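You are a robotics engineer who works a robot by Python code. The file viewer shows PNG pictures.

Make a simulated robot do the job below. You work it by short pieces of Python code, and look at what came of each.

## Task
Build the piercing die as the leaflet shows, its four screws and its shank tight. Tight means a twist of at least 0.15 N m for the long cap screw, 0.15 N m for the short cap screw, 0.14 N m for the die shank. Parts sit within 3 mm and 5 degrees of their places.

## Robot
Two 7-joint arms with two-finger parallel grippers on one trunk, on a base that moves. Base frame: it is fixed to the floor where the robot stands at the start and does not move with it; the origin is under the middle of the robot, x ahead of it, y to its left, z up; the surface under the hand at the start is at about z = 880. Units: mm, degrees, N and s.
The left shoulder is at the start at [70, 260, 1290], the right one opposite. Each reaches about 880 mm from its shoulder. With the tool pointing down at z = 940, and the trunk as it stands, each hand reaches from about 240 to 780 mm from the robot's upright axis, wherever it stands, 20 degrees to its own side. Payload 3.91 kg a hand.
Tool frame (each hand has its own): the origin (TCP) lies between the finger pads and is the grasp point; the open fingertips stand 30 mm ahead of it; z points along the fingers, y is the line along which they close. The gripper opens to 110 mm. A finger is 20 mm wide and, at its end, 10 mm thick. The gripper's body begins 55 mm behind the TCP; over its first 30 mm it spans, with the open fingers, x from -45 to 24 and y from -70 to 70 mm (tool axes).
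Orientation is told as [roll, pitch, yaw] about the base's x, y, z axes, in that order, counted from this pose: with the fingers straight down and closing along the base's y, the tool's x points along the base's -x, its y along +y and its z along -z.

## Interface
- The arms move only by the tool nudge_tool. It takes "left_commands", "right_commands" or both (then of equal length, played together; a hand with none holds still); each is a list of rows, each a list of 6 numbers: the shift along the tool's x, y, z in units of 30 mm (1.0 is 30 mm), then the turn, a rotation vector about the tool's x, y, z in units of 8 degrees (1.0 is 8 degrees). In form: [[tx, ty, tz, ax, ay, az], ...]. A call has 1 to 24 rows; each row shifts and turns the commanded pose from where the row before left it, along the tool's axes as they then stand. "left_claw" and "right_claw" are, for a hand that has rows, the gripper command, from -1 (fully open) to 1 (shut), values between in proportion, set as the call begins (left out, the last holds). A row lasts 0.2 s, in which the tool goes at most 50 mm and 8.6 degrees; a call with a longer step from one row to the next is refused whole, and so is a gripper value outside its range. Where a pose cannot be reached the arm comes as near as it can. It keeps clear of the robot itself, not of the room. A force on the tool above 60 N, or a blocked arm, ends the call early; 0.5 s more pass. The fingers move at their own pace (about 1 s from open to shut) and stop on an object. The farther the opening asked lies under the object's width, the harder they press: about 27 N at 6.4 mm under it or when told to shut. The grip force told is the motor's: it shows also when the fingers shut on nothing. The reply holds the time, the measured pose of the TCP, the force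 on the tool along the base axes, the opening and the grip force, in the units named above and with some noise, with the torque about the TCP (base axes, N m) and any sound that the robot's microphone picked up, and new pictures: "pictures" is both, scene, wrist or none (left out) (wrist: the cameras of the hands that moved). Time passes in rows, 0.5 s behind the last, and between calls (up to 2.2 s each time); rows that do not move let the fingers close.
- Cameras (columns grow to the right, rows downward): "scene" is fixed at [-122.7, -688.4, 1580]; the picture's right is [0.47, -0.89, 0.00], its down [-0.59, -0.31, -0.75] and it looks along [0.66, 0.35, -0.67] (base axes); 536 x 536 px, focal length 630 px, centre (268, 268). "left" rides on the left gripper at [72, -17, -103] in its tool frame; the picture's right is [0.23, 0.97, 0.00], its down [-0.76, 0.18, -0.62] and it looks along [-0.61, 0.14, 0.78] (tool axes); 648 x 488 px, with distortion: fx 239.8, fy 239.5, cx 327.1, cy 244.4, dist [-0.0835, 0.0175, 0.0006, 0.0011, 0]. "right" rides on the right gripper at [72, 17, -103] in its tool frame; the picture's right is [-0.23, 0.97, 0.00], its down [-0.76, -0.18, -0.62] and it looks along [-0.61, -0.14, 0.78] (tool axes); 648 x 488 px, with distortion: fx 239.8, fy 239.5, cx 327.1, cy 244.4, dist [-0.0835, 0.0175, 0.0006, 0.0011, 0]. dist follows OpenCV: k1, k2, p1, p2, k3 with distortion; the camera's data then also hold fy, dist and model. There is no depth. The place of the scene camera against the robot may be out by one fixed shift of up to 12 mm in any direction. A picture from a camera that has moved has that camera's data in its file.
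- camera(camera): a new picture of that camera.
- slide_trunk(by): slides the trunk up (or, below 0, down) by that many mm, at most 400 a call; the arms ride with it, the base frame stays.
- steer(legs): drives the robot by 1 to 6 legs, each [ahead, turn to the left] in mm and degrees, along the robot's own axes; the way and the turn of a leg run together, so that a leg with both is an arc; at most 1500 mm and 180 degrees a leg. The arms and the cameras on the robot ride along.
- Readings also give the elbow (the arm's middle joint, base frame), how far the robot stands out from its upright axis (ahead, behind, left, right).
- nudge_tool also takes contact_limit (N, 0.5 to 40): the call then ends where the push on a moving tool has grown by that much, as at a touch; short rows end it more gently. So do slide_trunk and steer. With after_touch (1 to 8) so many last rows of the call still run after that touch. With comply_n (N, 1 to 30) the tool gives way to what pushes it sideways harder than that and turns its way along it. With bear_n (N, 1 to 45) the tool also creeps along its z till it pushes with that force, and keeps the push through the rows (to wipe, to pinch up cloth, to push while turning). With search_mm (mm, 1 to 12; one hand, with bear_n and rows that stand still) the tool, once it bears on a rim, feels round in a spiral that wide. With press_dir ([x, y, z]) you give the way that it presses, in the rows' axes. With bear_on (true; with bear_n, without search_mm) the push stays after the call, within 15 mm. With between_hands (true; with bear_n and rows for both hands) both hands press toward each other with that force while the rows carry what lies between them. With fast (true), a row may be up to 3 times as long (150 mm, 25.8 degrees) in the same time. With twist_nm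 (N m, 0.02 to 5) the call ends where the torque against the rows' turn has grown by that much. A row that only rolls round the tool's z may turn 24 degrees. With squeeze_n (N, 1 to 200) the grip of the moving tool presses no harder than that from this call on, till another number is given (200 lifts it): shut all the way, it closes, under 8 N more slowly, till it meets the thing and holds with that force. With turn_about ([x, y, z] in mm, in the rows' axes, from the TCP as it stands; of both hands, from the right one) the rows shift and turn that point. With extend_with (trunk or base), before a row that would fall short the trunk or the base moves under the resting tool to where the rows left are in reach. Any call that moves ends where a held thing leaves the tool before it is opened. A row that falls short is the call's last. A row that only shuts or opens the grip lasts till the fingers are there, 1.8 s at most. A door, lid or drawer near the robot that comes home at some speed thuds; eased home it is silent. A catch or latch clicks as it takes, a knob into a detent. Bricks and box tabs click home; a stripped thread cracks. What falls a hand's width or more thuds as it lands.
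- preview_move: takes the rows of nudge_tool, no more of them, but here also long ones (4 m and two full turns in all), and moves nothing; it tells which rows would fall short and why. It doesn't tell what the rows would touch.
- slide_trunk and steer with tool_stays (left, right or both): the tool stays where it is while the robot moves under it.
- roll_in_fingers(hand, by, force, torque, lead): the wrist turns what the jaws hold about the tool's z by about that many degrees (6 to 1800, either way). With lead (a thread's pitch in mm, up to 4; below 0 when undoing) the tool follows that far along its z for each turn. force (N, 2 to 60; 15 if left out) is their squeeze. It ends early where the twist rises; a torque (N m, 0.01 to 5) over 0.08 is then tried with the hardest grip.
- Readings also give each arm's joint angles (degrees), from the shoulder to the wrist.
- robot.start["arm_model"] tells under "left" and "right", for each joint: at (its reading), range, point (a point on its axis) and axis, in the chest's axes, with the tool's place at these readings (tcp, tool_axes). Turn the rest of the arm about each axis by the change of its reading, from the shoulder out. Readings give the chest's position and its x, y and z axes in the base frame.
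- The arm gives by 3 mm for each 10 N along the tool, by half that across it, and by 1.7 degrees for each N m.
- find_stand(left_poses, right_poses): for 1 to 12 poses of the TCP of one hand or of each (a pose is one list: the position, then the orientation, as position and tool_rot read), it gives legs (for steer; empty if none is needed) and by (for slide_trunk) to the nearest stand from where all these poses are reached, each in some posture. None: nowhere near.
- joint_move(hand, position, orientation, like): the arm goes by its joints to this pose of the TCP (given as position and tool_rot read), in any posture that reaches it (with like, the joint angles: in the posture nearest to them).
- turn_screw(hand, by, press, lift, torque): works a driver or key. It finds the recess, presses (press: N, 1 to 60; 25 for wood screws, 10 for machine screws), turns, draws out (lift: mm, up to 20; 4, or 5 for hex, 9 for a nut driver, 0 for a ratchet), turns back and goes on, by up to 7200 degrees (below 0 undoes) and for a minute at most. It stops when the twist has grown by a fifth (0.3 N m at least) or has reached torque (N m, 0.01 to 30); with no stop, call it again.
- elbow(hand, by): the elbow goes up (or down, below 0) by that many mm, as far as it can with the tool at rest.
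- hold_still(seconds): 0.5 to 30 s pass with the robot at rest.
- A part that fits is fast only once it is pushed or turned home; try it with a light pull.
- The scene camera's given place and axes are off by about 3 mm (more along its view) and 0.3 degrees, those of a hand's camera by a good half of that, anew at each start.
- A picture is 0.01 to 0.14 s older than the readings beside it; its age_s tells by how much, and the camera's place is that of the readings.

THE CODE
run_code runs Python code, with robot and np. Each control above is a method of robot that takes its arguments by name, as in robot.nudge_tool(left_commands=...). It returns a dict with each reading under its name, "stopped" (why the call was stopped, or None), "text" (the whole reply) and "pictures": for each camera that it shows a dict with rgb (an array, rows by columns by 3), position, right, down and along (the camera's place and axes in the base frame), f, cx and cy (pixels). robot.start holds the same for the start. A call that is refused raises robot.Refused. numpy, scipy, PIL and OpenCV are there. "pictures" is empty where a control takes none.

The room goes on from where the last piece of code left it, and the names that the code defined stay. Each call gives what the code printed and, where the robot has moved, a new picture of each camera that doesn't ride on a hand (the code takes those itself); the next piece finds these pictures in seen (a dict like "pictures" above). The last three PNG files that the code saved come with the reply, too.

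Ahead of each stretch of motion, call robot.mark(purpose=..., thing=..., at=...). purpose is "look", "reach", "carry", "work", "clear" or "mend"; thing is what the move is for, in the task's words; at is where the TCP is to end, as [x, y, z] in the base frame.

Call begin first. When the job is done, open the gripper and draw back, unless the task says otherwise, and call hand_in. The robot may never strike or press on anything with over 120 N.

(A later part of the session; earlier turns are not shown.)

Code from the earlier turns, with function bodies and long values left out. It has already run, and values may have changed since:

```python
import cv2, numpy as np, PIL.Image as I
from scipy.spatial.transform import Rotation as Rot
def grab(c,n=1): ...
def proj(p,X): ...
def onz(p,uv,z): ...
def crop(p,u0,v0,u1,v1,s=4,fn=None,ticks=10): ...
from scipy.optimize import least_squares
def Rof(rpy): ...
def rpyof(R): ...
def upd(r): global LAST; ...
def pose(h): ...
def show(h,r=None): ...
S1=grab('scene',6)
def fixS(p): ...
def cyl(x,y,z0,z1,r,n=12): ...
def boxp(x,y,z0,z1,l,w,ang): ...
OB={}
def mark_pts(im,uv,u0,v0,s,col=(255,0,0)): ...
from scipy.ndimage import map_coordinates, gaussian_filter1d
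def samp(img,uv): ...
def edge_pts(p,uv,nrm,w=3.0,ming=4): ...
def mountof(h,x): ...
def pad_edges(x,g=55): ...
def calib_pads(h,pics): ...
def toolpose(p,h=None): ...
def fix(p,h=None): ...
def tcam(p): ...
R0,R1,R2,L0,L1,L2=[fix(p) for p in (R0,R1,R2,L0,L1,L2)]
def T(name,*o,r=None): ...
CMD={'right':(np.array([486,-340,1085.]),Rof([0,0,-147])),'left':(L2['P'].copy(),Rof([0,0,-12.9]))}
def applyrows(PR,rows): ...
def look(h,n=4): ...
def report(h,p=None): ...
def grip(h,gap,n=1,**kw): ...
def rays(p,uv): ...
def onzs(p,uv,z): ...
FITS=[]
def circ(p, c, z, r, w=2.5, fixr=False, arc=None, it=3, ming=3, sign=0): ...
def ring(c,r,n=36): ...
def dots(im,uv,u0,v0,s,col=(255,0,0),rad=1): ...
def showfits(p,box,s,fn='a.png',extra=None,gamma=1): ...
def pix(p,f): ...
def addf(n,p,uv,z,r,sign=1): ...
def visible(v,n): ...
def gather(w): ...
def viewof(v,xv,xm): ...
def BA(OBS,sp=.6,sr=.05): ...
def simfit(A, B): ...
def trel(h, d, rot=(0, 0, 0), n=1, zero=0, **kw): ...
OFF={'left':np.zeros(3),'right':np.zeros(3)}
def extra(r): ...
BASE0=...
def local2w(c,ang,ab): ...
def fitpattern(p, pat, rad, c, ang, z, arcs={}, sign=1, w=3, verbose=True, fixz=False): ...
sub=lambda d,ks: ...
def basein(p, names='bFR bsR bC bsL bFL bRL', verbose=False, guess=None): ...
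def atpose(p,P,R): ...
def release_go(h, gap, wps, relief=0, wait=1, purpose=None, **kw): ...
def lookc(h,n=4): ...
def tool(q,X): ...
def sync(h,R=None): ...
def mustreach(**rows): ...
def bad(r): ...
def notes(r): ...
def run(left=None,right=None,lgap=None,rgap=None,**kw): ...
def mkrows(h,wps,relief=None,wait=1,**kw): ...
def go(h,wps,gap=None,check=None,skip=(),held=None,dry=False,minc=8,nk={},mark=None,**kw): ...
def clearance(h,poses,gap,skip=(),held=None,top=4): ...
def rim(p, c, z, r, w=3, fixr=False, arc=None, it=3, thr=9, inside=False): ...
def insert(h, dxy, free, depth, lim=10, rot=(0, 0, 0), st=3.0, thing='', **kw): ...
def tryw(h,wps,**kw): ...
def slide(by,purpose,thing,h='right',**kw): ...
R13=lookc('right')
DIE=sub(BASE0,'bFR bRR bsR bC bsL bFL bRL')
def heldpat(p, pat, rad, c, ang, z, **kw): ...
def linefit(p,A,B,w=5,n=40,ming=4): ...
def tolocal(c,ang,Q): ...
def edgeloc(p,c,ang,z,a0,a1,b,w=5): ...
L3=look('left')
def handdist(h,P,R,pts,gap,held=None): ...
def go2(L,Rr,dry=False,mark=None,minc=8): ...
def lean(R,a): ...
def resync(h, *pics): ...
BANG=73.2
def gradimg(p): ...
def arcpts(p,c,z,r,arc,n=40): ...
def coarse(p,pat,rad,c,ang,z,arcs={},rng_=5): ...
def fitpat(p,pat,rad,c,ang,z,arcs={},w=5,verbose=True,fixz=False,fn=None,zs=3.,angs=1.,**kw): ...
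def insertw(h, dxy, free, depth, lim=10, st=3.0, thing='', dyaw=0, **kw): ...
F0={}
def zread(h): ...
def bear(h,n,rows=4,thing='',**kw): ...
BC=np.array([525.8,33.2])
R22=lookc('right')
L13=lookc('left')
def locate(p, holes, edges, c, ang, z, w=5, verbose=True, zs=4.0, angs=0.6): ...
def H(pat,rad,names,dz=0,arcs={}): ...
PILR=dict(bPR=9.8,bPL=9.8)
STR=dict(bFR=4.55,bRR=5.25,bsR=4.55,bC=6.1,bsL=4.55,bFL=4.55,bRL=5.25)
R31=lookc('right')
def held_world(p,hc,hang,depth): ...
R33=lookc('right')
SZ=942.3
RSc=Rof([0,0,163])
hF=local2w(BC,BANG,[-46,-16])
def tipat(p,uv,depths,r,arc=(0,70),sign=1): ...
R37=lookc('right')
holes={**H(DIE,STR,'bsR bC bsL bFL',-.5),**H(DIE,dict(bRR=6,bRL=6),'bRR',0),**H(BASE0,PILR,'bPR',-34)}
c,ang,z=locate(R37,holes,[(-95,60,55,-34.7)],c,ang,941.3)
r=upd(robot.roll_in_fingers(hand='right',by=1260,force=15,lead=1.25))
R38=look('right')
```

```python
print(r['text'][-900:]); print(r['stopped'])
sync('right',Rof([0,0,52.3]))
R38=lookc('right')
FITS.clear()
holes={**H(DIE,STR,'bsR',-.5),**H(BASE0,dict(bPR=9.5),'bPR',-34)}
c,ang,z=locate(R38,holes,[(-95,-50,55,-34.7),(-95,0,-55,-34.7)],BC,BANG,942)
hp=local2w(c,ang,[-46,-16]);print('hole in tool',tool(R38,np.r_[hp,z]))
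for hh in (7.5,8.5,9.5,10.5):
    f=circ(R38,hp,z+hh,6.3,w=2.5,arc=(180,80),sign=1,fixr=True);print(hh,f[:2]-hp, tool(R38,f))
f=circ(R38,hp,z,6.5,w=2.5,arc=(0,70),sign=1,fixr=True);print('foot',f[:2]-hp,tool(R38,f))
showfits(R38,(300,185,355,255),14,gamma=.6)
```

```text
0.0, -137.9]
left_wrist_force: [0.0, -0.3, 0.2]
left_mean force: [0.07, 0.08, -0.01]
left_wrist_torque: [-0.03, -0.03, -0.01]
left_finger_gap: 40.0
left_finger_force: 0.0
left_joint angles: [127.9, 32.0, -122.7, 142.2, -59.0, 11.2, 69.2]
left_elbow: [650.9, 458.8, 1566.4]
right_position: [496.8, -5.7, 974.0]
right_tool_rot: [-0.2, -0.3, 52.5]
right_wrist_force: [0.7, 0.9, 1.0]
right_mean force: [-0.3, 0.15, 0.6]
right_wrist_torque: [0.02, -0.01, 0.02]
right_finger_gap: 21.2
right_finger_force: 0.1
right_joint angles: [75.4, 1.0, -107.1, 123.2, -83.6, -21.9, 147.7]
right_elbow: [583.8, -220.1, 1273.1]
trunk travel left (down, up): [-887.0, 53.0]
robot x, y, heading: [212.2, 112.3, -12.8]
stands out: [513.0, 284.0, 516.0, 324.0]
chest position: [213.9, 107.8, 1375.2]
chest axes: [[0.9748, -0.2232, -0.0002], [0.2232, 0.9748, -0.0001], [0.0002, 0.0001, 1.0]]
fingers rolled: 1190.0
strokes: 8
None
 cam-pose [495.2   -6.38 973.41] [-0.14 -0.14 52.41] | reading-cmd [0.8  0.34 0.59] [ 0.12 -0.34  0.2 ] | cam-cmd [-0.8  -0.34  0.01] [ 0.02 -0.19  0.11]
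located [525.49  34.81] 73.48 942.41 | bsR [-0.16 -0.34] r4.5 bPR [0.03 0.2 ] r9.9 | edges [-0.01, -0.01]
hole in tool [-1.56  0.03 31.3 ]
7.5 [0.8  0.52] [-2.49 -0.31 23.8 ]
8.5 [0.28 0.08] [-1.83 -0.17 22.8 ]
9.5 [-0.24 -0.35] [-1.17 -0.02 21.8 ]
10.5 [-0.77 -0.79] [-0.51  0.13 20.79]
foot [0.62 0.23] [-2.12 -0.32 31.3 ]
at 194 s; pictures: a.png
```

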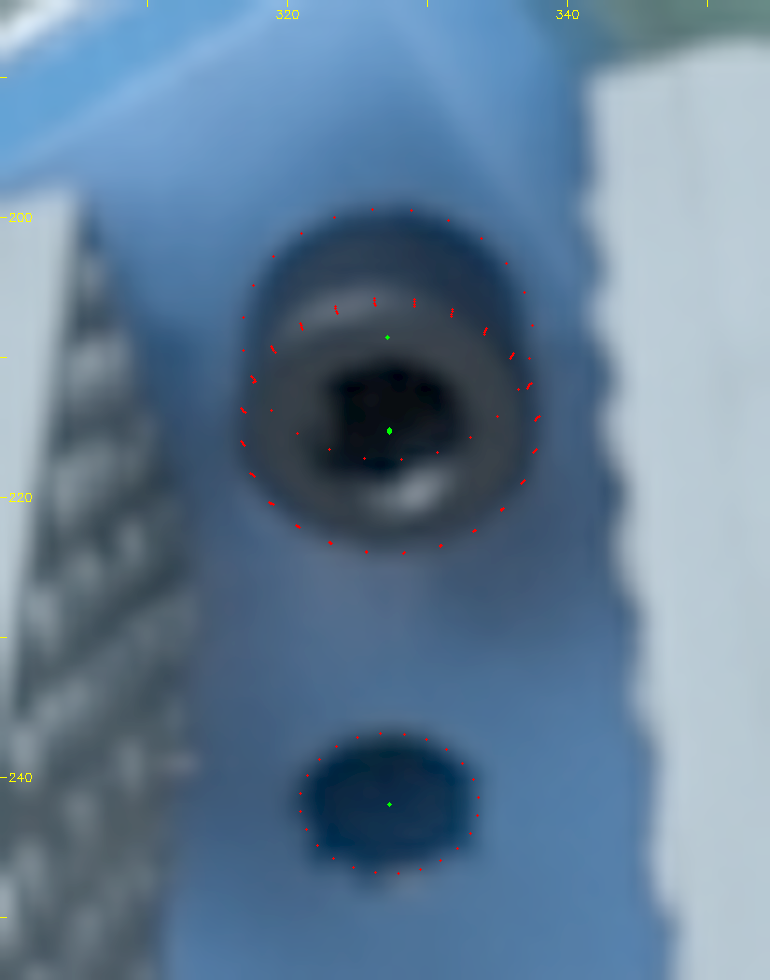

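```python
OB['scr1']=cyl(*hF,942,952,6.5)
P0=CMD['right'][0]; SA=np.array([431.2,-428.2])
go('right',[P0+[0,0,45],[484,-150,1020],[474,-300,1020],(np.r_[SA,988],RSc)],gap=26,rad=40,rotspan=(.1,.95),skip=['scr1','stack'],mark=('reach','long cap screw'))
R39=lookc('right')
FITS.clear()
hd=circ(R39,SA,930,6.3,w=4,arc=(180,100),sign=1);ho=circ(R39,hd,897,4.7,w=2,arc=(0,90),sign=1)
print(hd,ho,tool(R39,hd),tool(R39,ho)); showfits(R39,(250,150,415,215),7,gamma=.6)
```

```text
clearance [(27.8, 'scrA', 'tip', 17), (27.9, 'pilA', 'fing', 9), (49.0, 'pilB', 'body', 7), (61.0, 'rackR', 'tip', 17)]
right t 197.3 pos [434.7, -429.8, 988.2] rot [0.0, 0.3, 163.4] F [0.0, 0.7, -0.1] T [-0.01, 0.02, -0.01] gap 26.1 0.1 q [91, 76, -121, 120, -63, -15, -46] stop None
 cam-pose [ 433.51 -431.71  987.87] [ -0.     0.26 163.35] | reading-cmd [ 3.5 -1.6  0.2] [-0.09 -0.29  0.4 ] | cam-cmd [ 2.31 -3.51 -0.13] [-0.07 -0.25  0.35]
[ 427.37 -425.33  930.      4.52    0.13   48.  ] [ 428.6  -424.41  897.      4.93    0.08   50.  ] [-4.78 -1.65 58.28] [-4.03 -2.89 91.28]
at 197 s; pictures: scene, a.png
```

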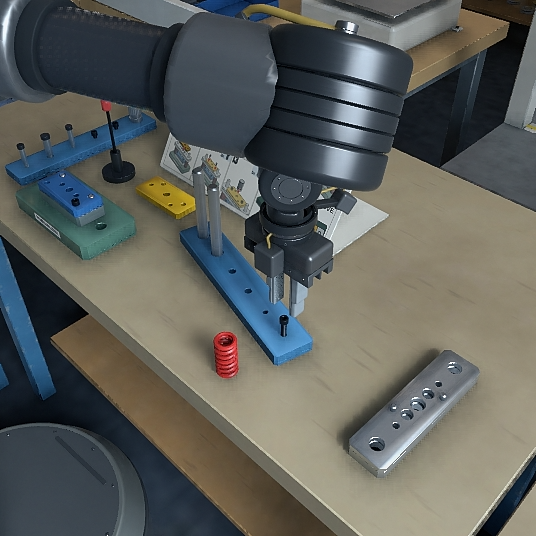

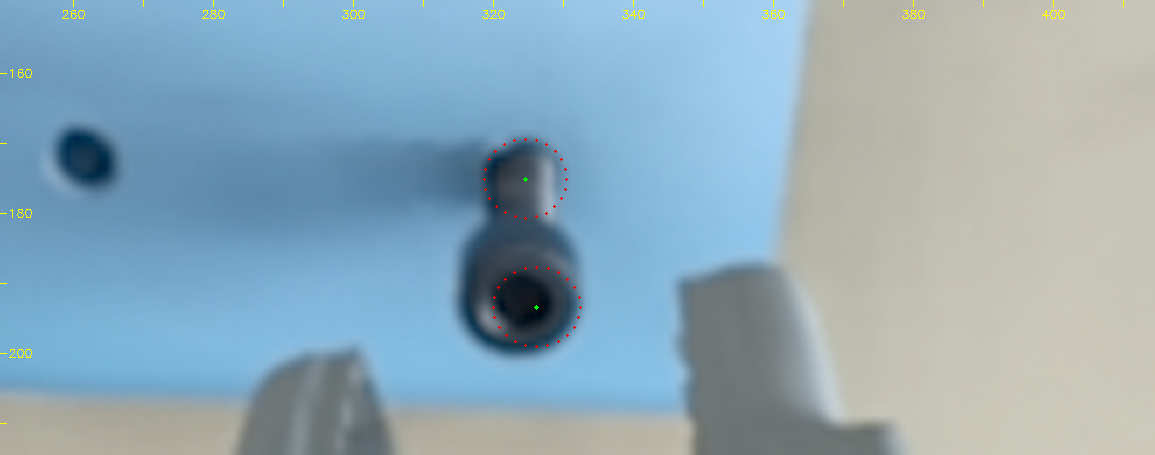

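```python
def fullsync(h):
    p=fix(grab(h)); P,R=pose(h); Rm=Rot.from_matrix([p['R'],R]).mean().as_matrix(); CMD[h]=((p['P']+P)/2,Rm); OFF[h]=np.zeros(3)
hd=circ(R39,onz(R39,(323.5,192),930),930,6.3,w=2,arc=(180,100),sign=1);print(tool(R39,hd))
d=(tool(R39,hd)+tool(R39,ho))/2
fullsync('right');P,R=CMD['right']
go('right',[(P+R@[d[0]+.4,d[1]+.3,34.2],RSc)],step=20,skip=['scrA'],mark=('reach','long cap screw'))
grip('right',0)
R40=lookc('right');crop(R40,290,160,370,240,10,'b.png')
del OB['scrA']
P0=CMD['right'][0]; hL=local2w(BC,BANG,[46,-16])
wps=[P0+[0,0,60],[474,-300,1035],[484,-150,1048],[hL[0]-5,hL[1]-25,1048],(np.r_[hL,SZ+18+72],RSc)]
go('right',wps,held=[-7,7,-7,7,22,73],rad=40,skip=['rackR'],mark=('carry','long cap screw'))
R41=lookc('right')
FITS.clear()
holes={**H(DIE,STR,'bsR bC bsL bFL',-.5),**H(DIE,dict(bRR=6,bRL=6),'bRR bRL',0),**H(BASE0,dict(bPL=9.5),'bPL',-34)}
c,ang,z=locate(R41,holes,[(-95,90,55,-34.7)],BC,BANG,SZ)
tp=tipat(R41,(327,181),(69,71,73),3.7)
ho=circ(R40,onz(R40,(327,188),897),897,4.7,w=3,arc=(0,80),sign=1,fixr=True);print('rack hole',tool(R40,ho))
hd=circ(R40,onz(R40,(326,212.5),930),930,6.3,w=3,arc=(180,55),sign=1,fixr=True);print('head',tool(R40,hd))
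cur=R41['P']+R41['R']@tp[1]; print(cur,local2w(c,ang,[46,-16])-cur[:2],cur[2]-z)
showfits(R41,(270,110,390,230),8,extra=proj(R41,ring(np.r_[local2w(c,ang,[46,-16]),z],5.4)))
```

```text
[-3.76 -3.32 58.28]
clearance [(26.8, 'rackR', 'tip', 3), (63.4, 'spring1', 'fing', 3), (133.3, 'pilA', 'body', 3), (153.5, 'leaflet', 'wrist', 3)]
right t 198.3 pos [433.3, -425.4, 953.1] rot [0.0, 0.0, 163.2] F [-0.1, -0.4, -0.7] T [0.0, 0.01, -0.01] gap 26.1 0.1 q [89, 73, -126, 117, -56, -17, -47] stop None
right t 199.1 pos [432.8, -426.9, 954.9] rot [0.1, 0.1, 163.2] F [0.3, -0.3, 2.4] T [-0.02, 0.02, -0.01] gap 11.9 27.5 q [89, 73, -126, 117, -56, -17, -47] stop None
  >> left_mean force: [-0.12, 0.18, -0.3]
  >> right_mean force: [-0.12, -0.32, 0.32]
 cam-pose [ 431.26 -427.34  954.28] [  0.05   0.   163.15] | reading-cmd [1.08 0.22 1.08] [-0.12 -0.07  0.2 ] | cam-cmd [-0.46 -0.22  0.46] [-0.04  0.01  0.15]
clearance [(15.3, 'stack', 'held', 16), (23.0, 'scr1', 'held', 12), (42.6, 'pilA', 'fing', 6), (63.4, 'spring1', 'fing', 0)]
right t 202.8 pos [524.4, 82.9, 1031.6] rot [0.0, 0.1, 163.2] F [0.0, -0.8, 0.1] T [-0.03, -0.01, 0.02] gap 11.9 26.7 q [94, -15, -111, 114, -69, -6, 42] stop None
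 cam-pose [ 524.27   82.55 1031.52] [ -0.1    0.   163.12] | reading-cmd [ 0.62  1.04 -0.7 ] [-0.03 -0.1   0.2 ] | cam-cmd [ 0.49  0.69 -0.78] [ 0.09 -0.03  0.12]
located [523.52  32.24] 73.07 943.4 | bsR [-0.01 -0.53] r4.6 bC [-0.03 -0.16] r6.2 bsL [0.03 0.18] r4.6 bFL [0.19 0.55] r4.5 bRR [-0.11 -0.76] r5.9 bRL [-0.26  0.35] r5.8 bPL [0.46 0.31] r9.2 | edges [0.01]
tip [array([-0.4, -0.8, 69. ]), array([-1.25, -0.94, 71.  ]), array([-2.03, -1.13, 73.  ])]
rack hole [-0.24  0.56 56.82]
head [-0.67 -0.49 23.82]
[522.93  83.16 961.3 ] [-1.33 -2.25] 17.903995703485975
at 203 s; pictures: scene, b.png, a.png
```

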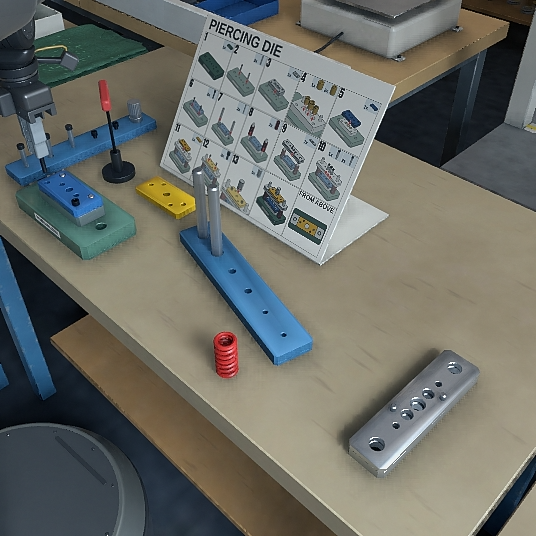

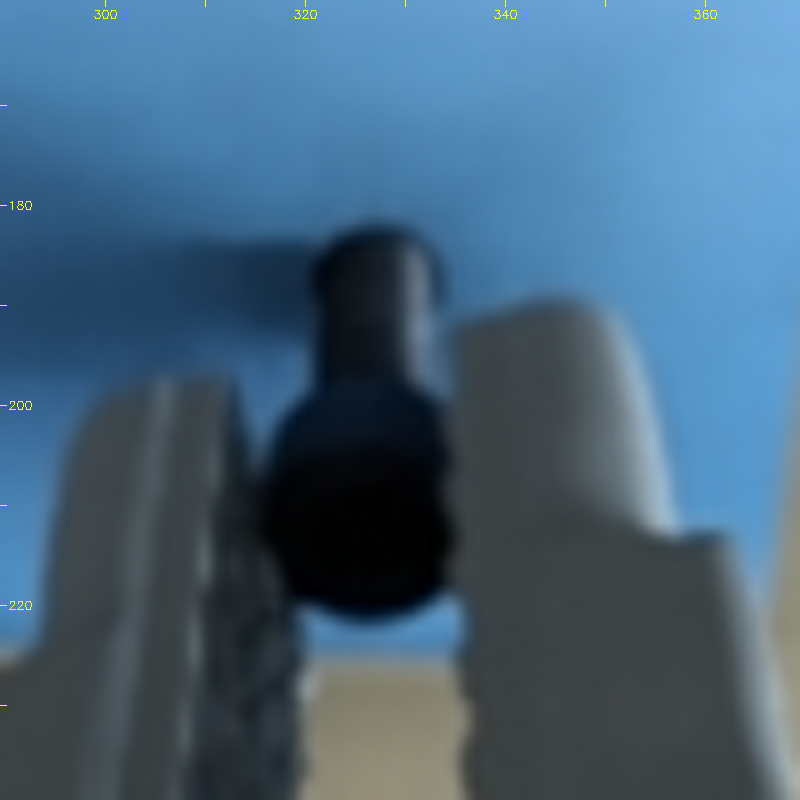

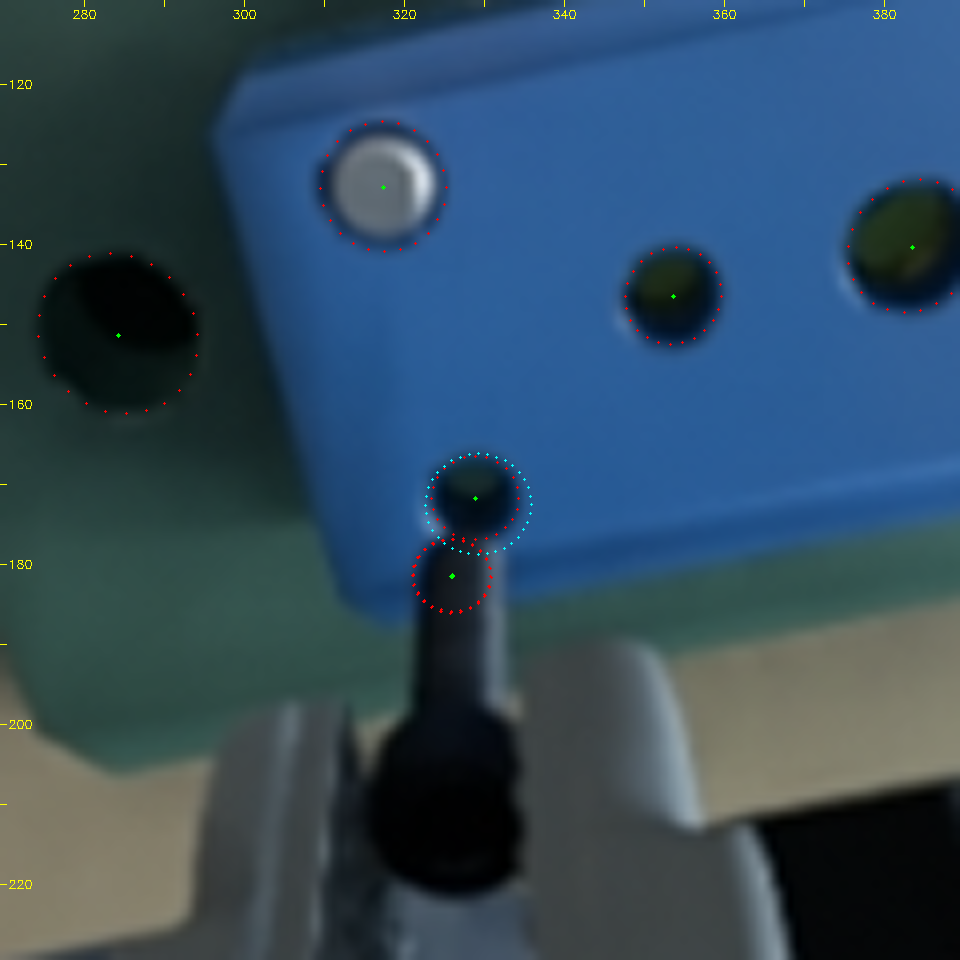

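```python
cur=R41['P']+R41['R']@[-.55,0,70.5]; d=local2w(c,ang,[46.15,-15.55])-cur[:2];print(d)
r=insertw('right',d,14,44,lim=7,thing='long cap screw')
R42=lookc('right')
FITS.clear()
holes={**H(DIE,STR,'bsR bC bsL',-.5),**H(DIE,dict(bRR=6,bRL=6),'bRR bRL',0)}
c2,a2_,z2=locate(R42,holes,[],c,ang-.6,z,angs=2)
print('hole in tool',tool(R42,np.r_[local2w(c2,a2_,[46,-16]),z2]))
showfits(R42,(230,100,480,270),4,gamma=.6)
```

```text
[-1.25 -1.14]
right t 207.2 pos [523.8, 82.4, 976.8] rot [0.0, 0.1, 163.2] F [-0.7, -0.4, -0.2] T [0.0, 0.01, -0.04] gap 11.9 27.2 q [87, -15, -117, 109, -66, -11, 37] stop stopped in row 16 (right hand): the force on the tool changed by as much as was asked; the commanded pose now lies on the row's line, as far along as the tool got
  >> stopped in row 16 (right hand): the force on the tool changed by as much as was asked; the commanded pose now lies on the row's line, as far along as the tool got
went down 54.6 of 58
 cam-pose [522.4   81.43 977.05] [  0.02  -0.04 163.15] | reading-cmd [ 1.27  1.68 -0.86] [-0.03 -0.1   0.2 ] | cam-cmd [-0.12  0.71 -0.61] [-0.01  0.04  0.15]
located [523.78  32.38] 72.3 943.37 | bsR [-0.14 -0.16] r4.8 bC [-0.08  0.07] r6.3 bsL [-0.02  0.03] r4.7 bRR [0.16 0.03] r5.8 bRL [0.08 0.  ] r5.9 | edges []
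hole in tool [-0.12 -0.33 34.29]
at 207 s; pictures: scene, a.png
```

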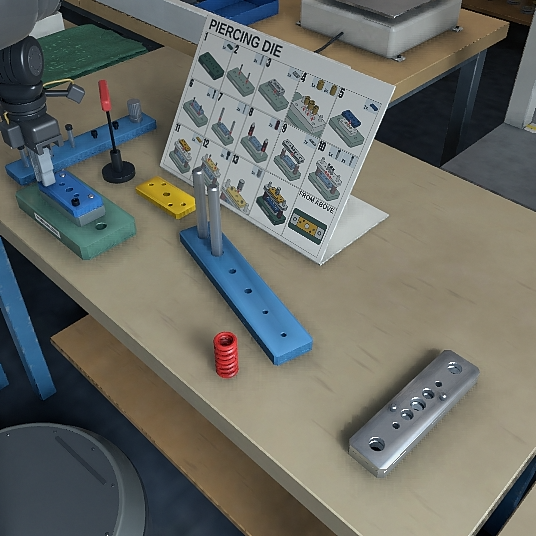

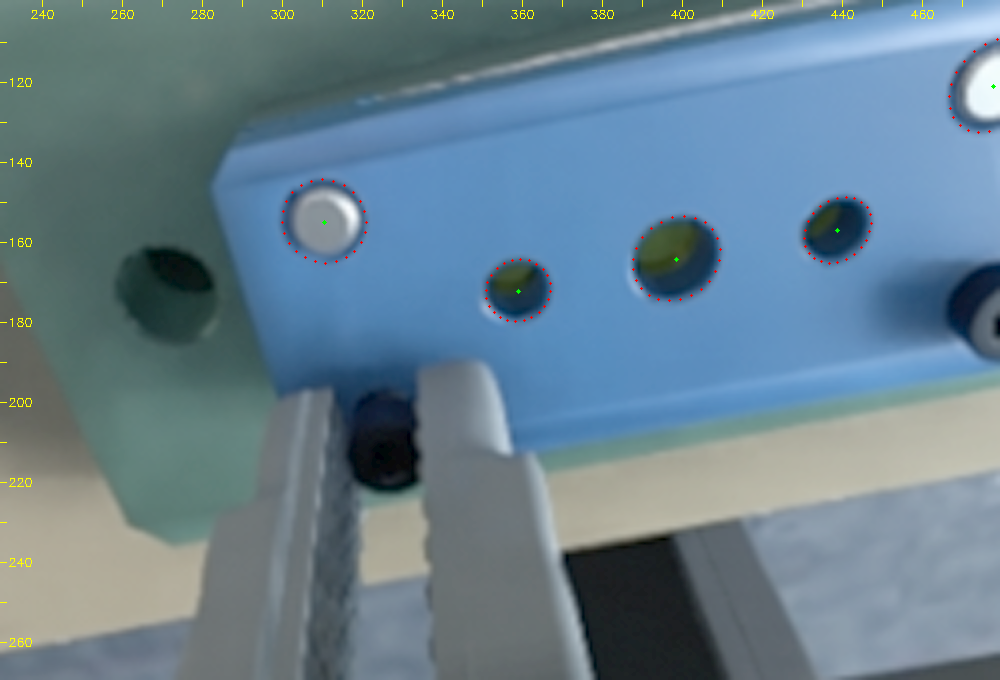

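```python
robot.mark(purpose='work',thing='long cap screw',at=(CMD['right'][0]-[0,0,3]).round(1).tolist())
r=upd(robot.roll_in_fingers(hand='right',by=900,force=15,lead=1.25))
show('right');notes(r)
fullsync('right');R43=lookc('right');crop(R43,200,100,450,280,4,'a.png')
L14=lookc('left');crop(L14,200,60,520,280,3,'b.png')
```

```text
right t 261.3 pos [523.9, 81.8, 975.6] rot [-0.2, -0.3, 163.0] F [-0.2, -0.4, -0.5] T [-0.03, -0.03, -0.04] gap 20.7 0.1 q [78, -12, -107, 107, -79, -16, 34] stop None
  >> left_mean force: [0.13, 0.09, 0.13]
  >> right_mean force: [-0.07, -0.01, 0.3]
  >> fingers rolled: 900.0
  >> strokes: 7
 cam-pose [522.73  80.75 974.92] [ -0.18  -0.29 162.92] | reading-cmd [0.58 0.52 0.34] [0.01 0.   0.04] | cam-cmd [-0.58 -0.52 -0.34] [-0.01 -0.   -0.04]
 cam-pose [ 620.3   250.41 1189.34] [   0.15   -0.   -137.85] | reading-cmd [-0.7 -0.5  0.9] [-0.15 -0.13  0.1 ] | cam-cmd [ 0.3   0.41 -0.66] [-0.11 -0.1   0.15]
at 261 s; pictures: scene, a.png, b.png
```

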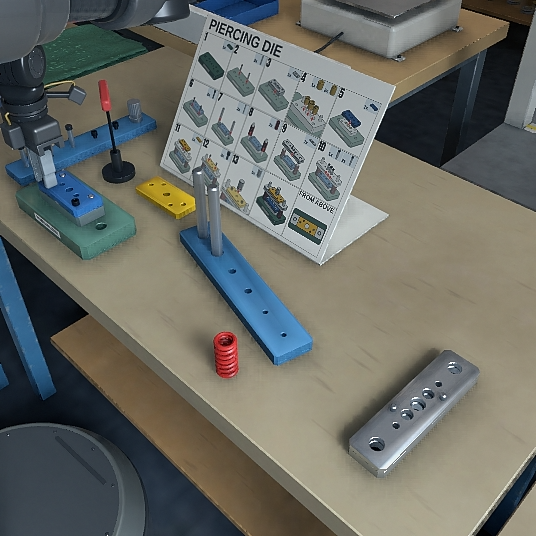

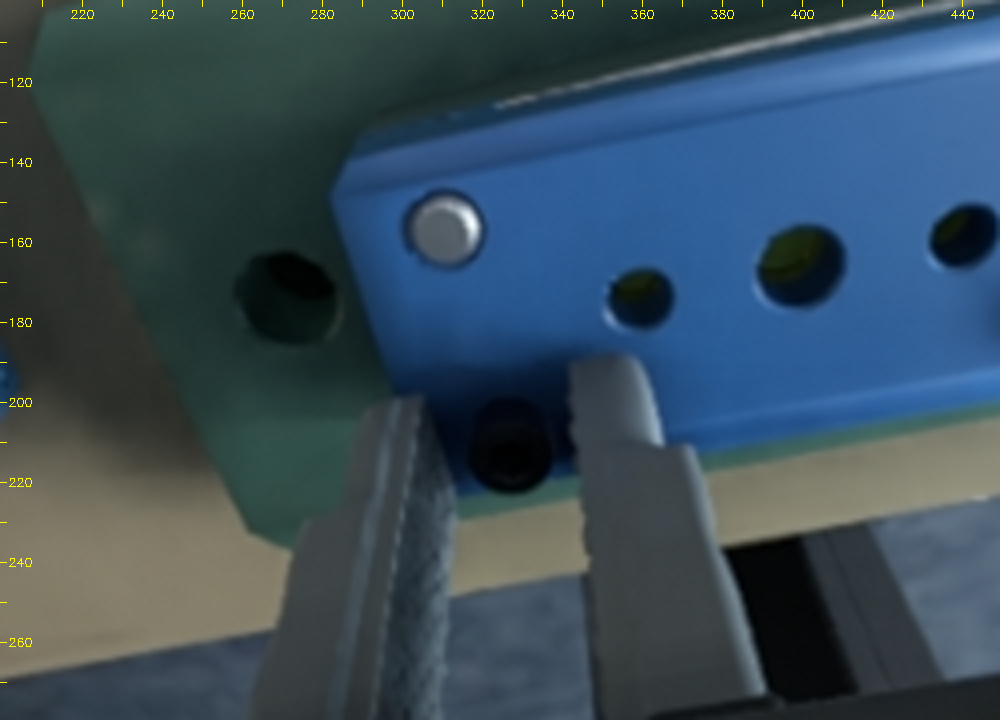

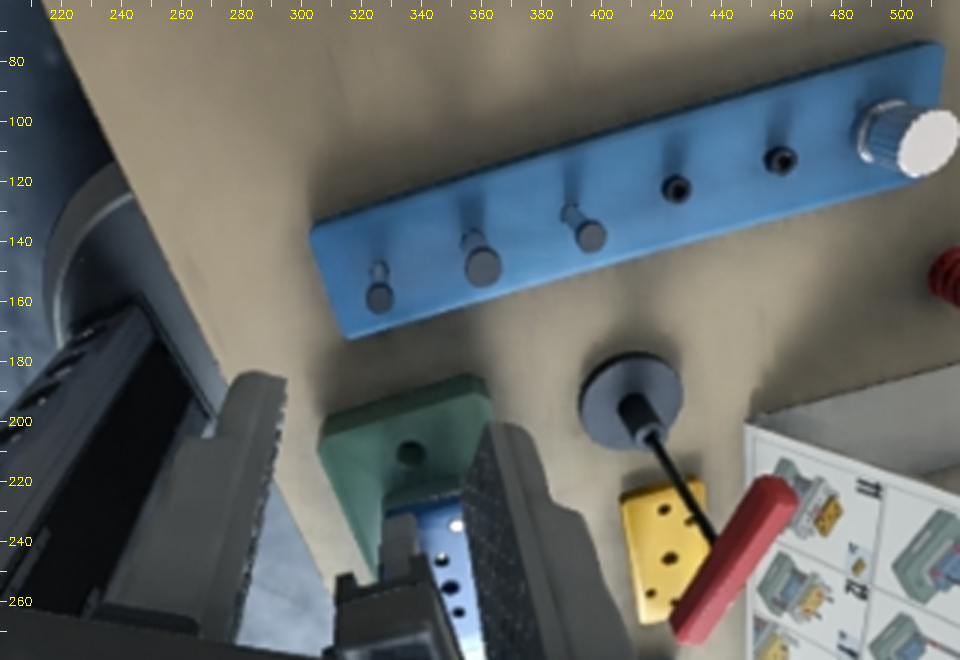

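```python
def centerline(p,A,B,n=30,w=5):
    A=np.array(A,float);B=np.array(B,float); X=A+(B-A)*np.linspace(0,1,n)[:,None]; uv=proj(p,X); d=uv[-1]-uv[0]; d/=np.linalg.norm(d); nr=d[::-1]*[1,-1]
    t=np.arange(-w,w+.01,.1); pr=samp(p['rgb'],uv[:,None,:]+t[None,:,None]*nr).mean(2); out=[]
    for j in range(n):
        g=gaussian_filter1d(pr[j],4,order=1,mode='nearest'); i0,i1=g.argmin(),g.argmax()
        if 3<i0<i1<len(t)-4 and min(-g[i0],g[i1])>.4: out.append(np.r_[uv[j]+nr*(t[i0]+t[i1])/2,t[i1]-t[i0]])
    return np.array(out)
K=lambda z:[675.4,55,z]
obs=[]
for nm,p,z0,z1 in (('L0',L0,945,1000),('L13',L13,945,1020),('L14',L14,945,1015),('R22',R22,945,990),('R31',R31,945,990),('R33',R33,945,990),('R1',R1,945,1000),('S',fixS(S1),945,1030)):
    e=centerline(p,K(z0),K(z1),w=7)
    if len(e)>8 and nm!='S': obs.append((p,e[:,:2]))
    print(nm,len(e),np.median(e[:,2]) if len(e) else None)
def res(x):
    out=[]
    for p,e in obs:
        a,b=proj(p,np.array([[x[0],x[1],940],[x[2],x[3],1045]])); 
        n=np.cross(np.array([x[0],x[1],940])-p['position'],np.array([x[2],x[3],1045])-p['position']);n/=np.linalg.norm(n); r=rays(p,e); r/=np.linalg.norm(r,axis=1)[:,None]
        rr=r@n*np.linalg.norm(p['position']-K(980)); out.append(np.r_[(rr-rr.mean()),rr.mean()*.15])
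    return np.concatenate(out)
s=least_squares(res,[675,55,675,55],loss='soft_l1',f_scale=.1);print(s.x)
k1=T('k1',(L0,(283,228.5)),(L1,(301,29.5)),(L3,(307.5,40.5)),(L14,(460,222)));k2=T('k2',(L0,(315.5,269.5)),(L1,(362,107.5)),(L3,(352.5,96)),(L14,(428,270.5)))
crop(L14,385,165,480,285,8,'a.png');crop(L3,295,25,370,110,10,'b.png');crop(R13,350,0,470,75,8,'c.png')
```

```text
L0 30 3.099999999999989
L13 29 4.699999999999983
L14 28 3.399999999999988
R22 17 6.499999999999977
R31 15 6.799999999999976
R33 30 5.399999999999981
R1 8 4.399999999999984
S 30 2.9999999999999893
[676.93  54.32 677.07  54.02]
k1 [ 669.55   29.41 1014.66] [4.64, 26.72, 24.41, 50.73]
k2 [ 682.     77.32 1092.69] [9.15, 18.62, 20.93, 32.71]
at 261 s; pictures: a.png, b.png, c.png
```

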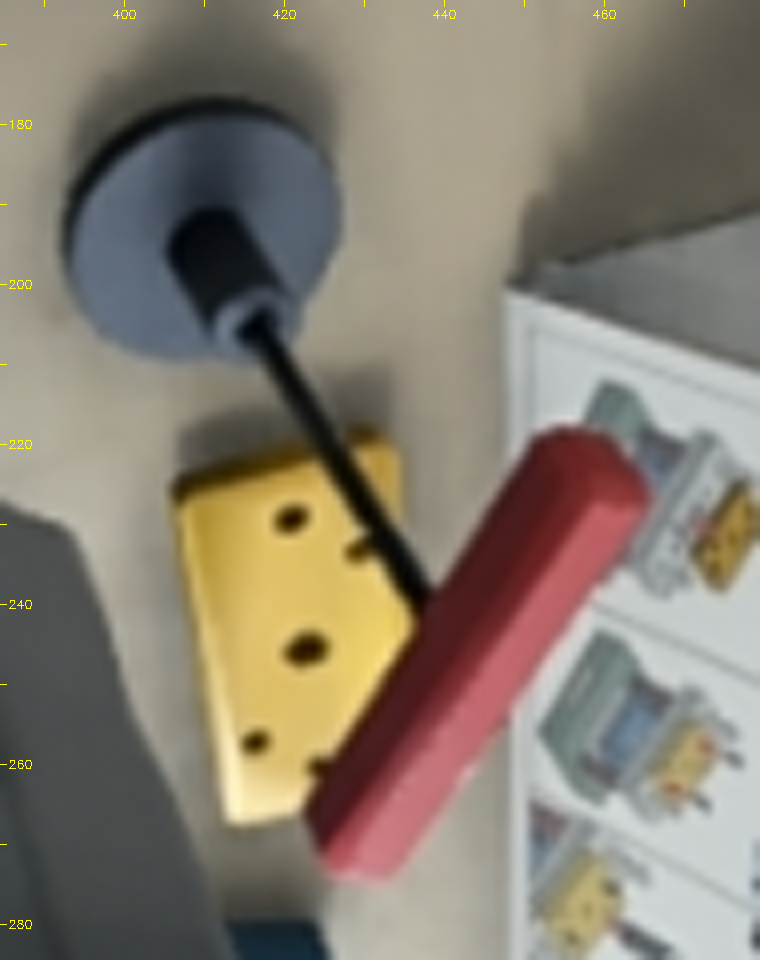

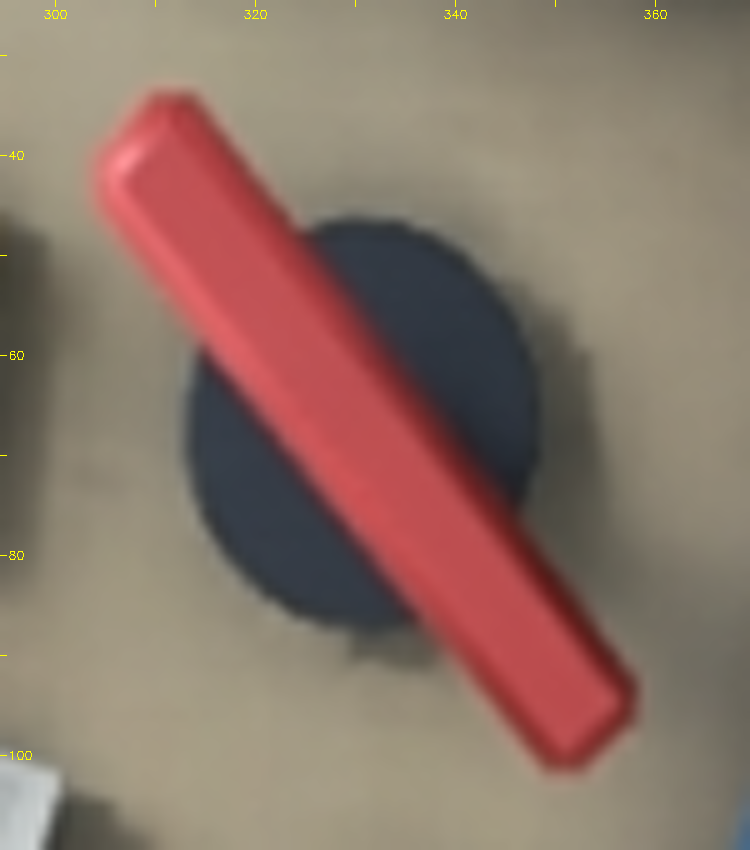

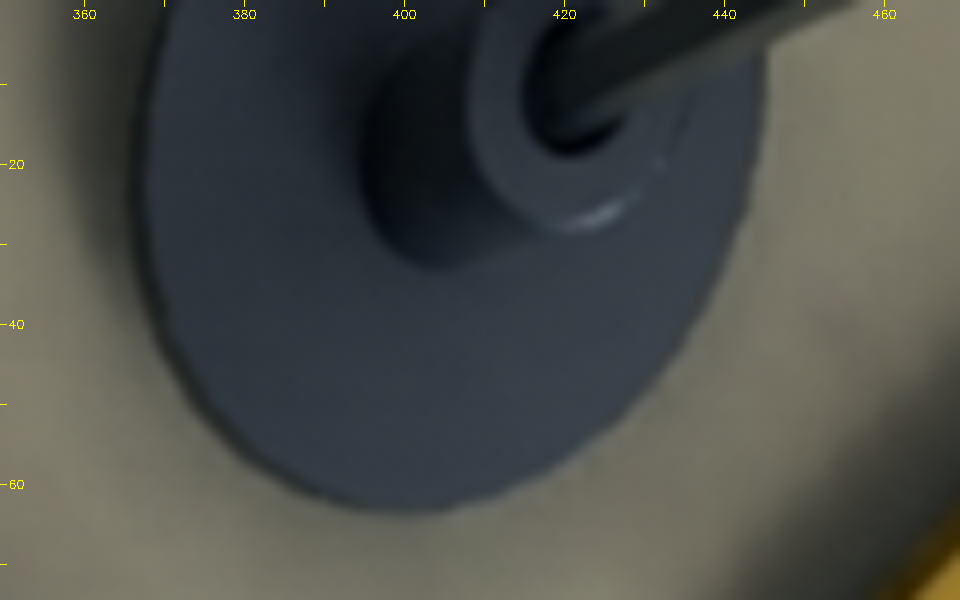

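```python
k1=T('k1',(L0,(283,228.5)),(L1,(301,29.5)),(L3,(308.5,40)),(L14,(429.5,273)));k2=T('k2',(L0,(315.5,269.5)),(L1,(362,107.5)),(L3,(353,97)),(L14,(462,226.5)))
KA=np.degrees(np.arctan2(*(k2-k1)[1::-1]));print((k1+k2)/2,KA,np.linalg.norm(k2-k1))
mo=T('mouth',(L14,(416.3,205)),(R13,(422,10.5)),(L13,(437,240)))
KC=np.array([677,54.2]);KZ=(k1[2]+k2[2])/2
OB['key']=np.vstack([boxp(*KC,KZ-18,KZ,88,15,KA),cyl(*KC,880,1040,4),cyl(*KC,880,935,11),cyl(*KC,880,892,32)])
OB['scr2']=cyl(*hL,942,952,6.5)
RK=Rof([0,0,KA-180]); PA=np.array([543,-250.]);PB=np.array([570.6,-206.3])
OB['pilA']=cyl(*PA,895,1029,9);OB['pilB']=cyl(*PB,895,1029,9)
P0=CMD['right'][0]; RP=Rof([0,0,148])
OFF['left']=np.zeros(3)
Lm=dict(wps=[[665,120,1170],(np.r_[KC,KZ+62],RK)],gap=34,delay=5,rad=60,step=32)
Rm=dict(wps=[P0+[0,0,60],[535,-150,1095],(np.r_[PA,1090],RP)],gap=34,check=26,rad=50,skip=['scr2','stack'],rotspan=(.2,1))
go2(Lm,Rm,mark=('reach','hex key','left'))
L15=lookc('left');R44=lookc('right');crop(L15,230,40,430,280,4,'a.png');crop(R44,230,40,430,280,4,'b.png')
```

```text
k1 [ 646.62   26.49 1053.46] [2.21, 0.71, 1.53, 1.73]
k2 [ 707.33   81.92 1054.96] [1.5, 1.26, 0.99, 1.5]
[ 676.97   54.21 1054.21] 42.39637337877395 82.22924333980201
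mouth [677.11  50.03 925.4 ] [0.35, 0.59, 0.75]
left 14 clearance [(33.4, 'key', 'tip', 9), (139.2, 'leaflet', 'tip', 9), (164.5, 'stack', 'tip', 9), (167.4, 'pun3', 'tip', 9)]
right 11 clearance [(31.2, 'pilA', 'tip', 10), (31.7, 'key', 'cam', 0), (32.3, 'pilB', 'tip', 9), (59.8, 'scr1', 'fing', 0)]
left t 264.6 pos [678.7, 53.9, 1117.4] rot [0.4, 0.0, -137.5] F [0.4, 0.6, 0.8] T [0.01, 0.03, -0.02] gap 34.1 0.0 q [112, 3, -121, 107, -56, 13, 68] stop None
right t 264.6 pos [544.1, -249.1, 1090.4] rot [0.1, 0.1, 148.1] F [0.1, 0.3, -0.7] T [0.0, 0.0, 0.0] gap 33.9 0.1 q [106, 41, -119, 131, -68, -3, 16] stop None
 cam-pose [ 678.89   54.   1117.51] [   0.42    0.09 -137.35] | reading-cmd [ 1.7  -0.3   1.19] [-0.3  -0.27  0.1 ] | cam-cmd [ 1.89 -0.2   1.3 ] [-0.24 -0.35  0.25]
 cam-pose [ 541.29 -251.11 1089.32] [  0.1    0.12 148.07] | reading-cmd [1.1 0.9 0.4] [-0.14 -0.03  0.1 ] | cam-cmd [-1.71 -1.11 -0.68] [-0.15 -0.05  0.07]
at 265 s; pictures: scene, a.png, b.png
```

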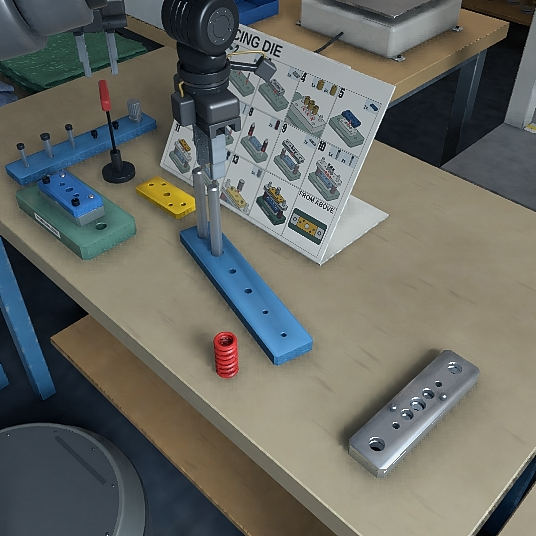

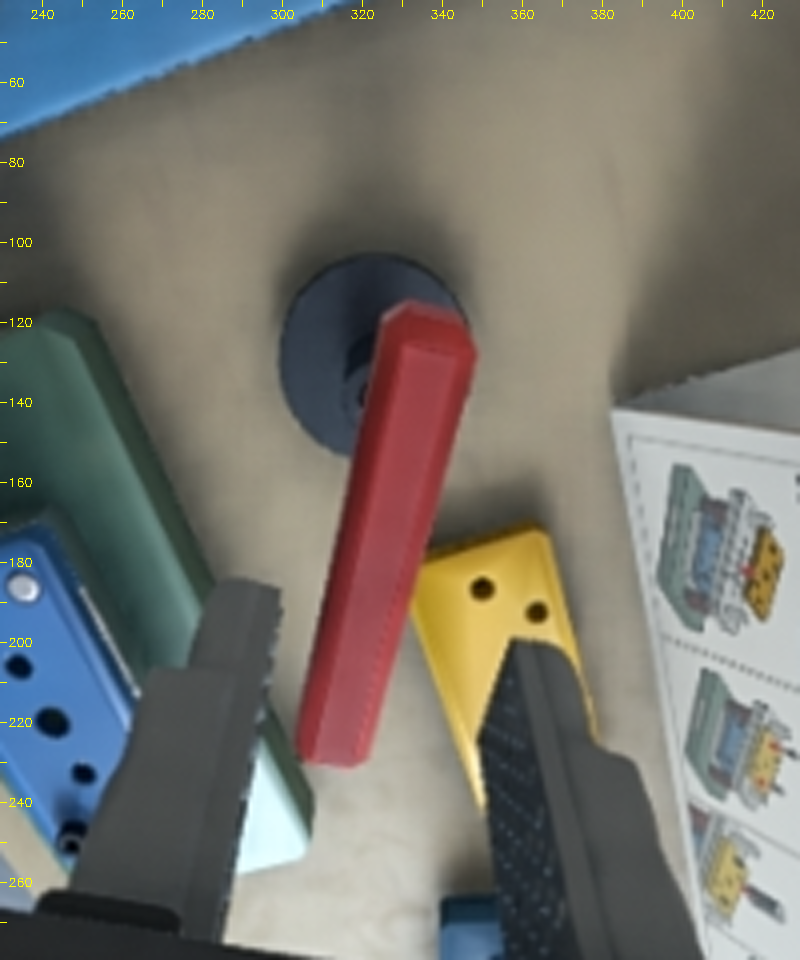

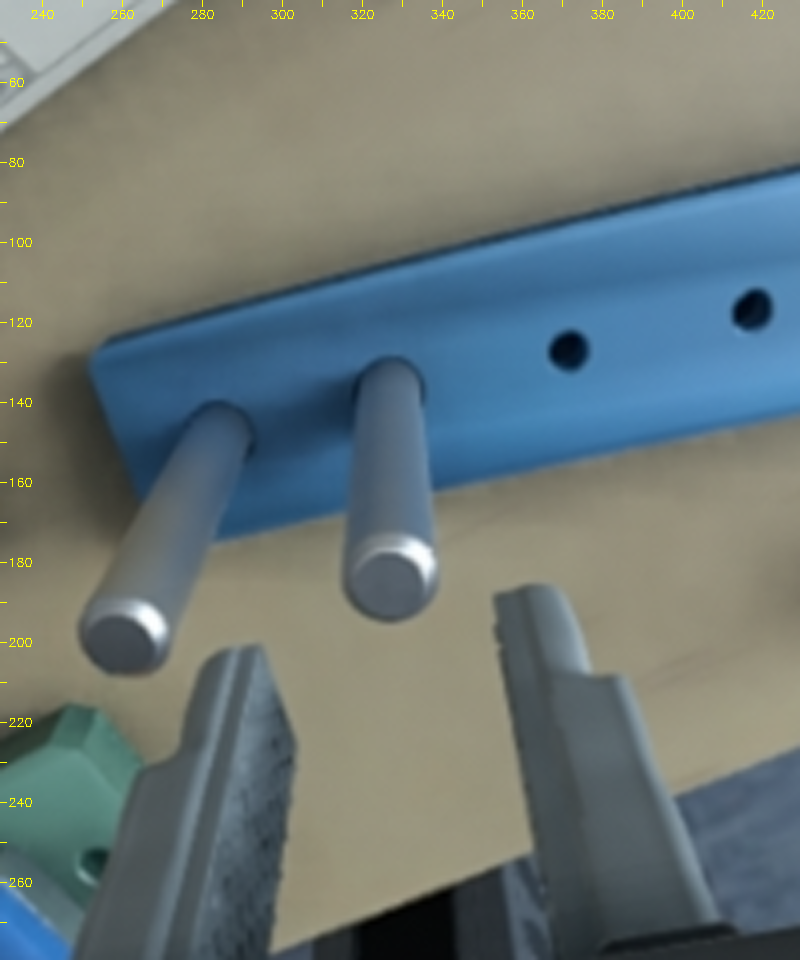

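```python
fullsync('left');L15=atpose(L15,*CMD['left'])
FITS.clear()
disc=circ(L15,KC,888,32,w=6,arc=(-70,90),sign=1);disc2=circ(L15,KC,888,32,w=6,arc=(70,90),sign=1);print(disc,disc2)
ax=np.array([np.cos(np.radians(KA)),np.sin(np.radians(KA))])
for b,dz in ((7.5,-4),(-7.5,-4)): edgeloc(L15,KC,KA,KZ+dz,-30,30,b,4)
ends=[onz(L15,uv,KZ) for uv in ((329,127.5),(342.5,128),(308.5,230.3),(319,231))];print(tolocal(KC,KA,np.array(ends)))
showfits(L15,(285,95,365,240),8,extra=np.vstack([proj(L15,np.r_[local2w(KC,KA,[a,b]),KZ]) for a in (-41,0,41) for b in (-4,4)]+[proj(L15,[*KC,z]) for z in (888,930)]))
print(CMD['left'][0],rpyof(CMD['left'][1]))
```

```text
[676.89  54.71 888.    32.54   0.12  41.  ] [677.53  53.85 888.    32.82   0.16  50.  ]
edge b=8.31 slope 0.15 deg res 0.06 n 40
edge b=-8.12 slope 0.28 deg res 0.05 n 40
[[ 39.04  -4.83]
 [ 40.73   3.72]
 [-43.84  -2.66]
 [-42.6    6.13]]
[ 678.79   53.95 1117.45] [   0.41    0.05 -137.42]
at 265 s; pictures: a.png
```

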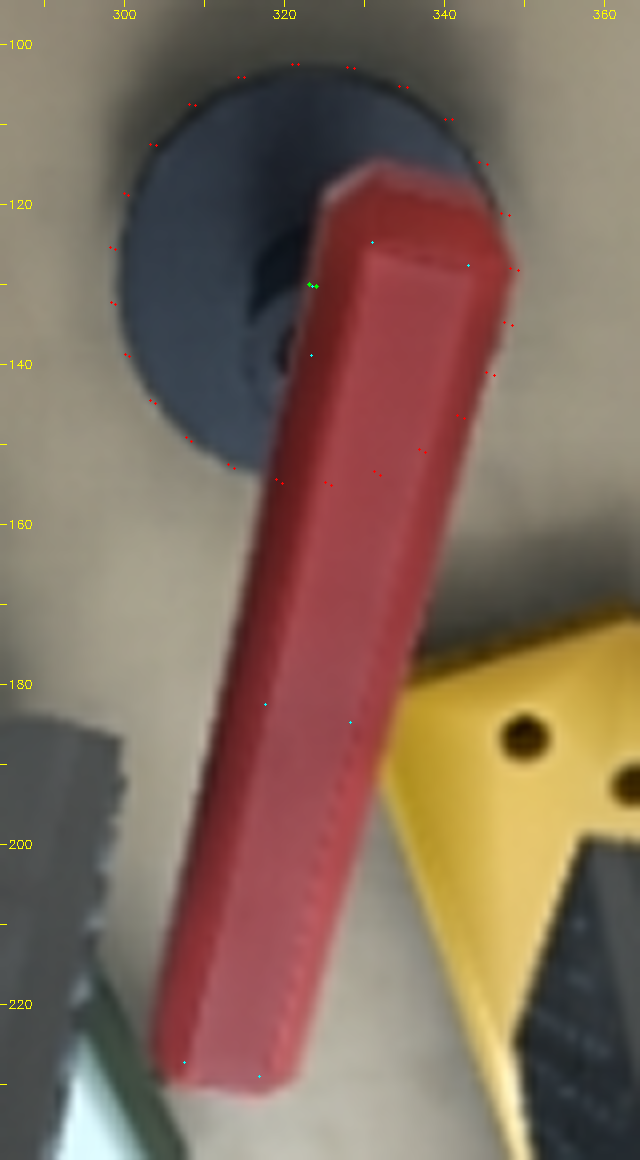

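```python
RK=Rof([0,0,KA-180-.2])
go('left',[(np.r_[KC-.3*ax,1047],RK)],step=25,skip=['key'],mark=('reach','hex key'))
grip('left',0)
L16=lookc('left');crop(L16,250,90,410,300,5,'a.png')
KGRIP=(CMD['left'][0].copy(),CMD['left'][1].copy())
P0=CMD['left'][0]
OB['stand']=np.vstack([cyl(*KC,880,932,11),cyl(*KC,880,892,33)]);KEYOB=OB.pop('key')
for tgt in (hF,hL): tryw('left',[P0+[0,0,100],(np.r_[tgt,1142],RK)],held=[-5,5,-5,5,0,168],skip=['stand'],rad=25)
```

```text
clearance [(106.0, 'leaflet', 'tip', 5), (110.1, 'stack', 'tip', 5), (115.2, 'pun3', 'tip', 5), (127.3, 'pun2', 'tip', 5)]
left t 266.0 pos [674.8, 54.7, 1046.4] rot [-0.1, 0.1, -138.0] F [-1.4, 0.0, -0.8] T [0.0, 0.01, 0.02] gap 34.1 0.0 q [104, 1, -124, 104, -54, 6, 65] stop None
left t 266.7 pos [675.0, 54.4, 1046.4] rot [-0.1, 0.1, -138.0] F [-0.2, -0.1, -0.4] T [-0.01, -0.02, 0.02] gap 15.7 27.3 q [104, 1, -124, 103, -54, 6, 65] stop None
  >> left_mean force: [-0.03, 0.14, 0.16]
  >> right_mean force: [-0.04, 0.06, 0.53]
 cam-pose [ 676.85   55.51 1045.89] [  -0.14    0.05 -137.93] | reading-cmd [-1.78  0.4  -0.6 ] [ 0.14 -0.01 -0.2 ] | cam-cmd [ 0.07  1.51 -1.11] [ 0.14  0.05 -0.12]
clearance [(22.0, 'scr1', 'held', 9), (30.0, 'stack', 'held', 9), (66.4, 'scr2', 'held', 6), (74.9, 'leaflet', 'held', 0)]
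9 rows ok
clearance [(22.0, 'scr2', 'held', 8), (30.0, 'stack', 'held', 8), (74.9, 'leaflet', 'held', 0), (81.8, 'scr1', 'held', 8)]
8 rows ok
at 267 s; pictures: scene, a.png
```

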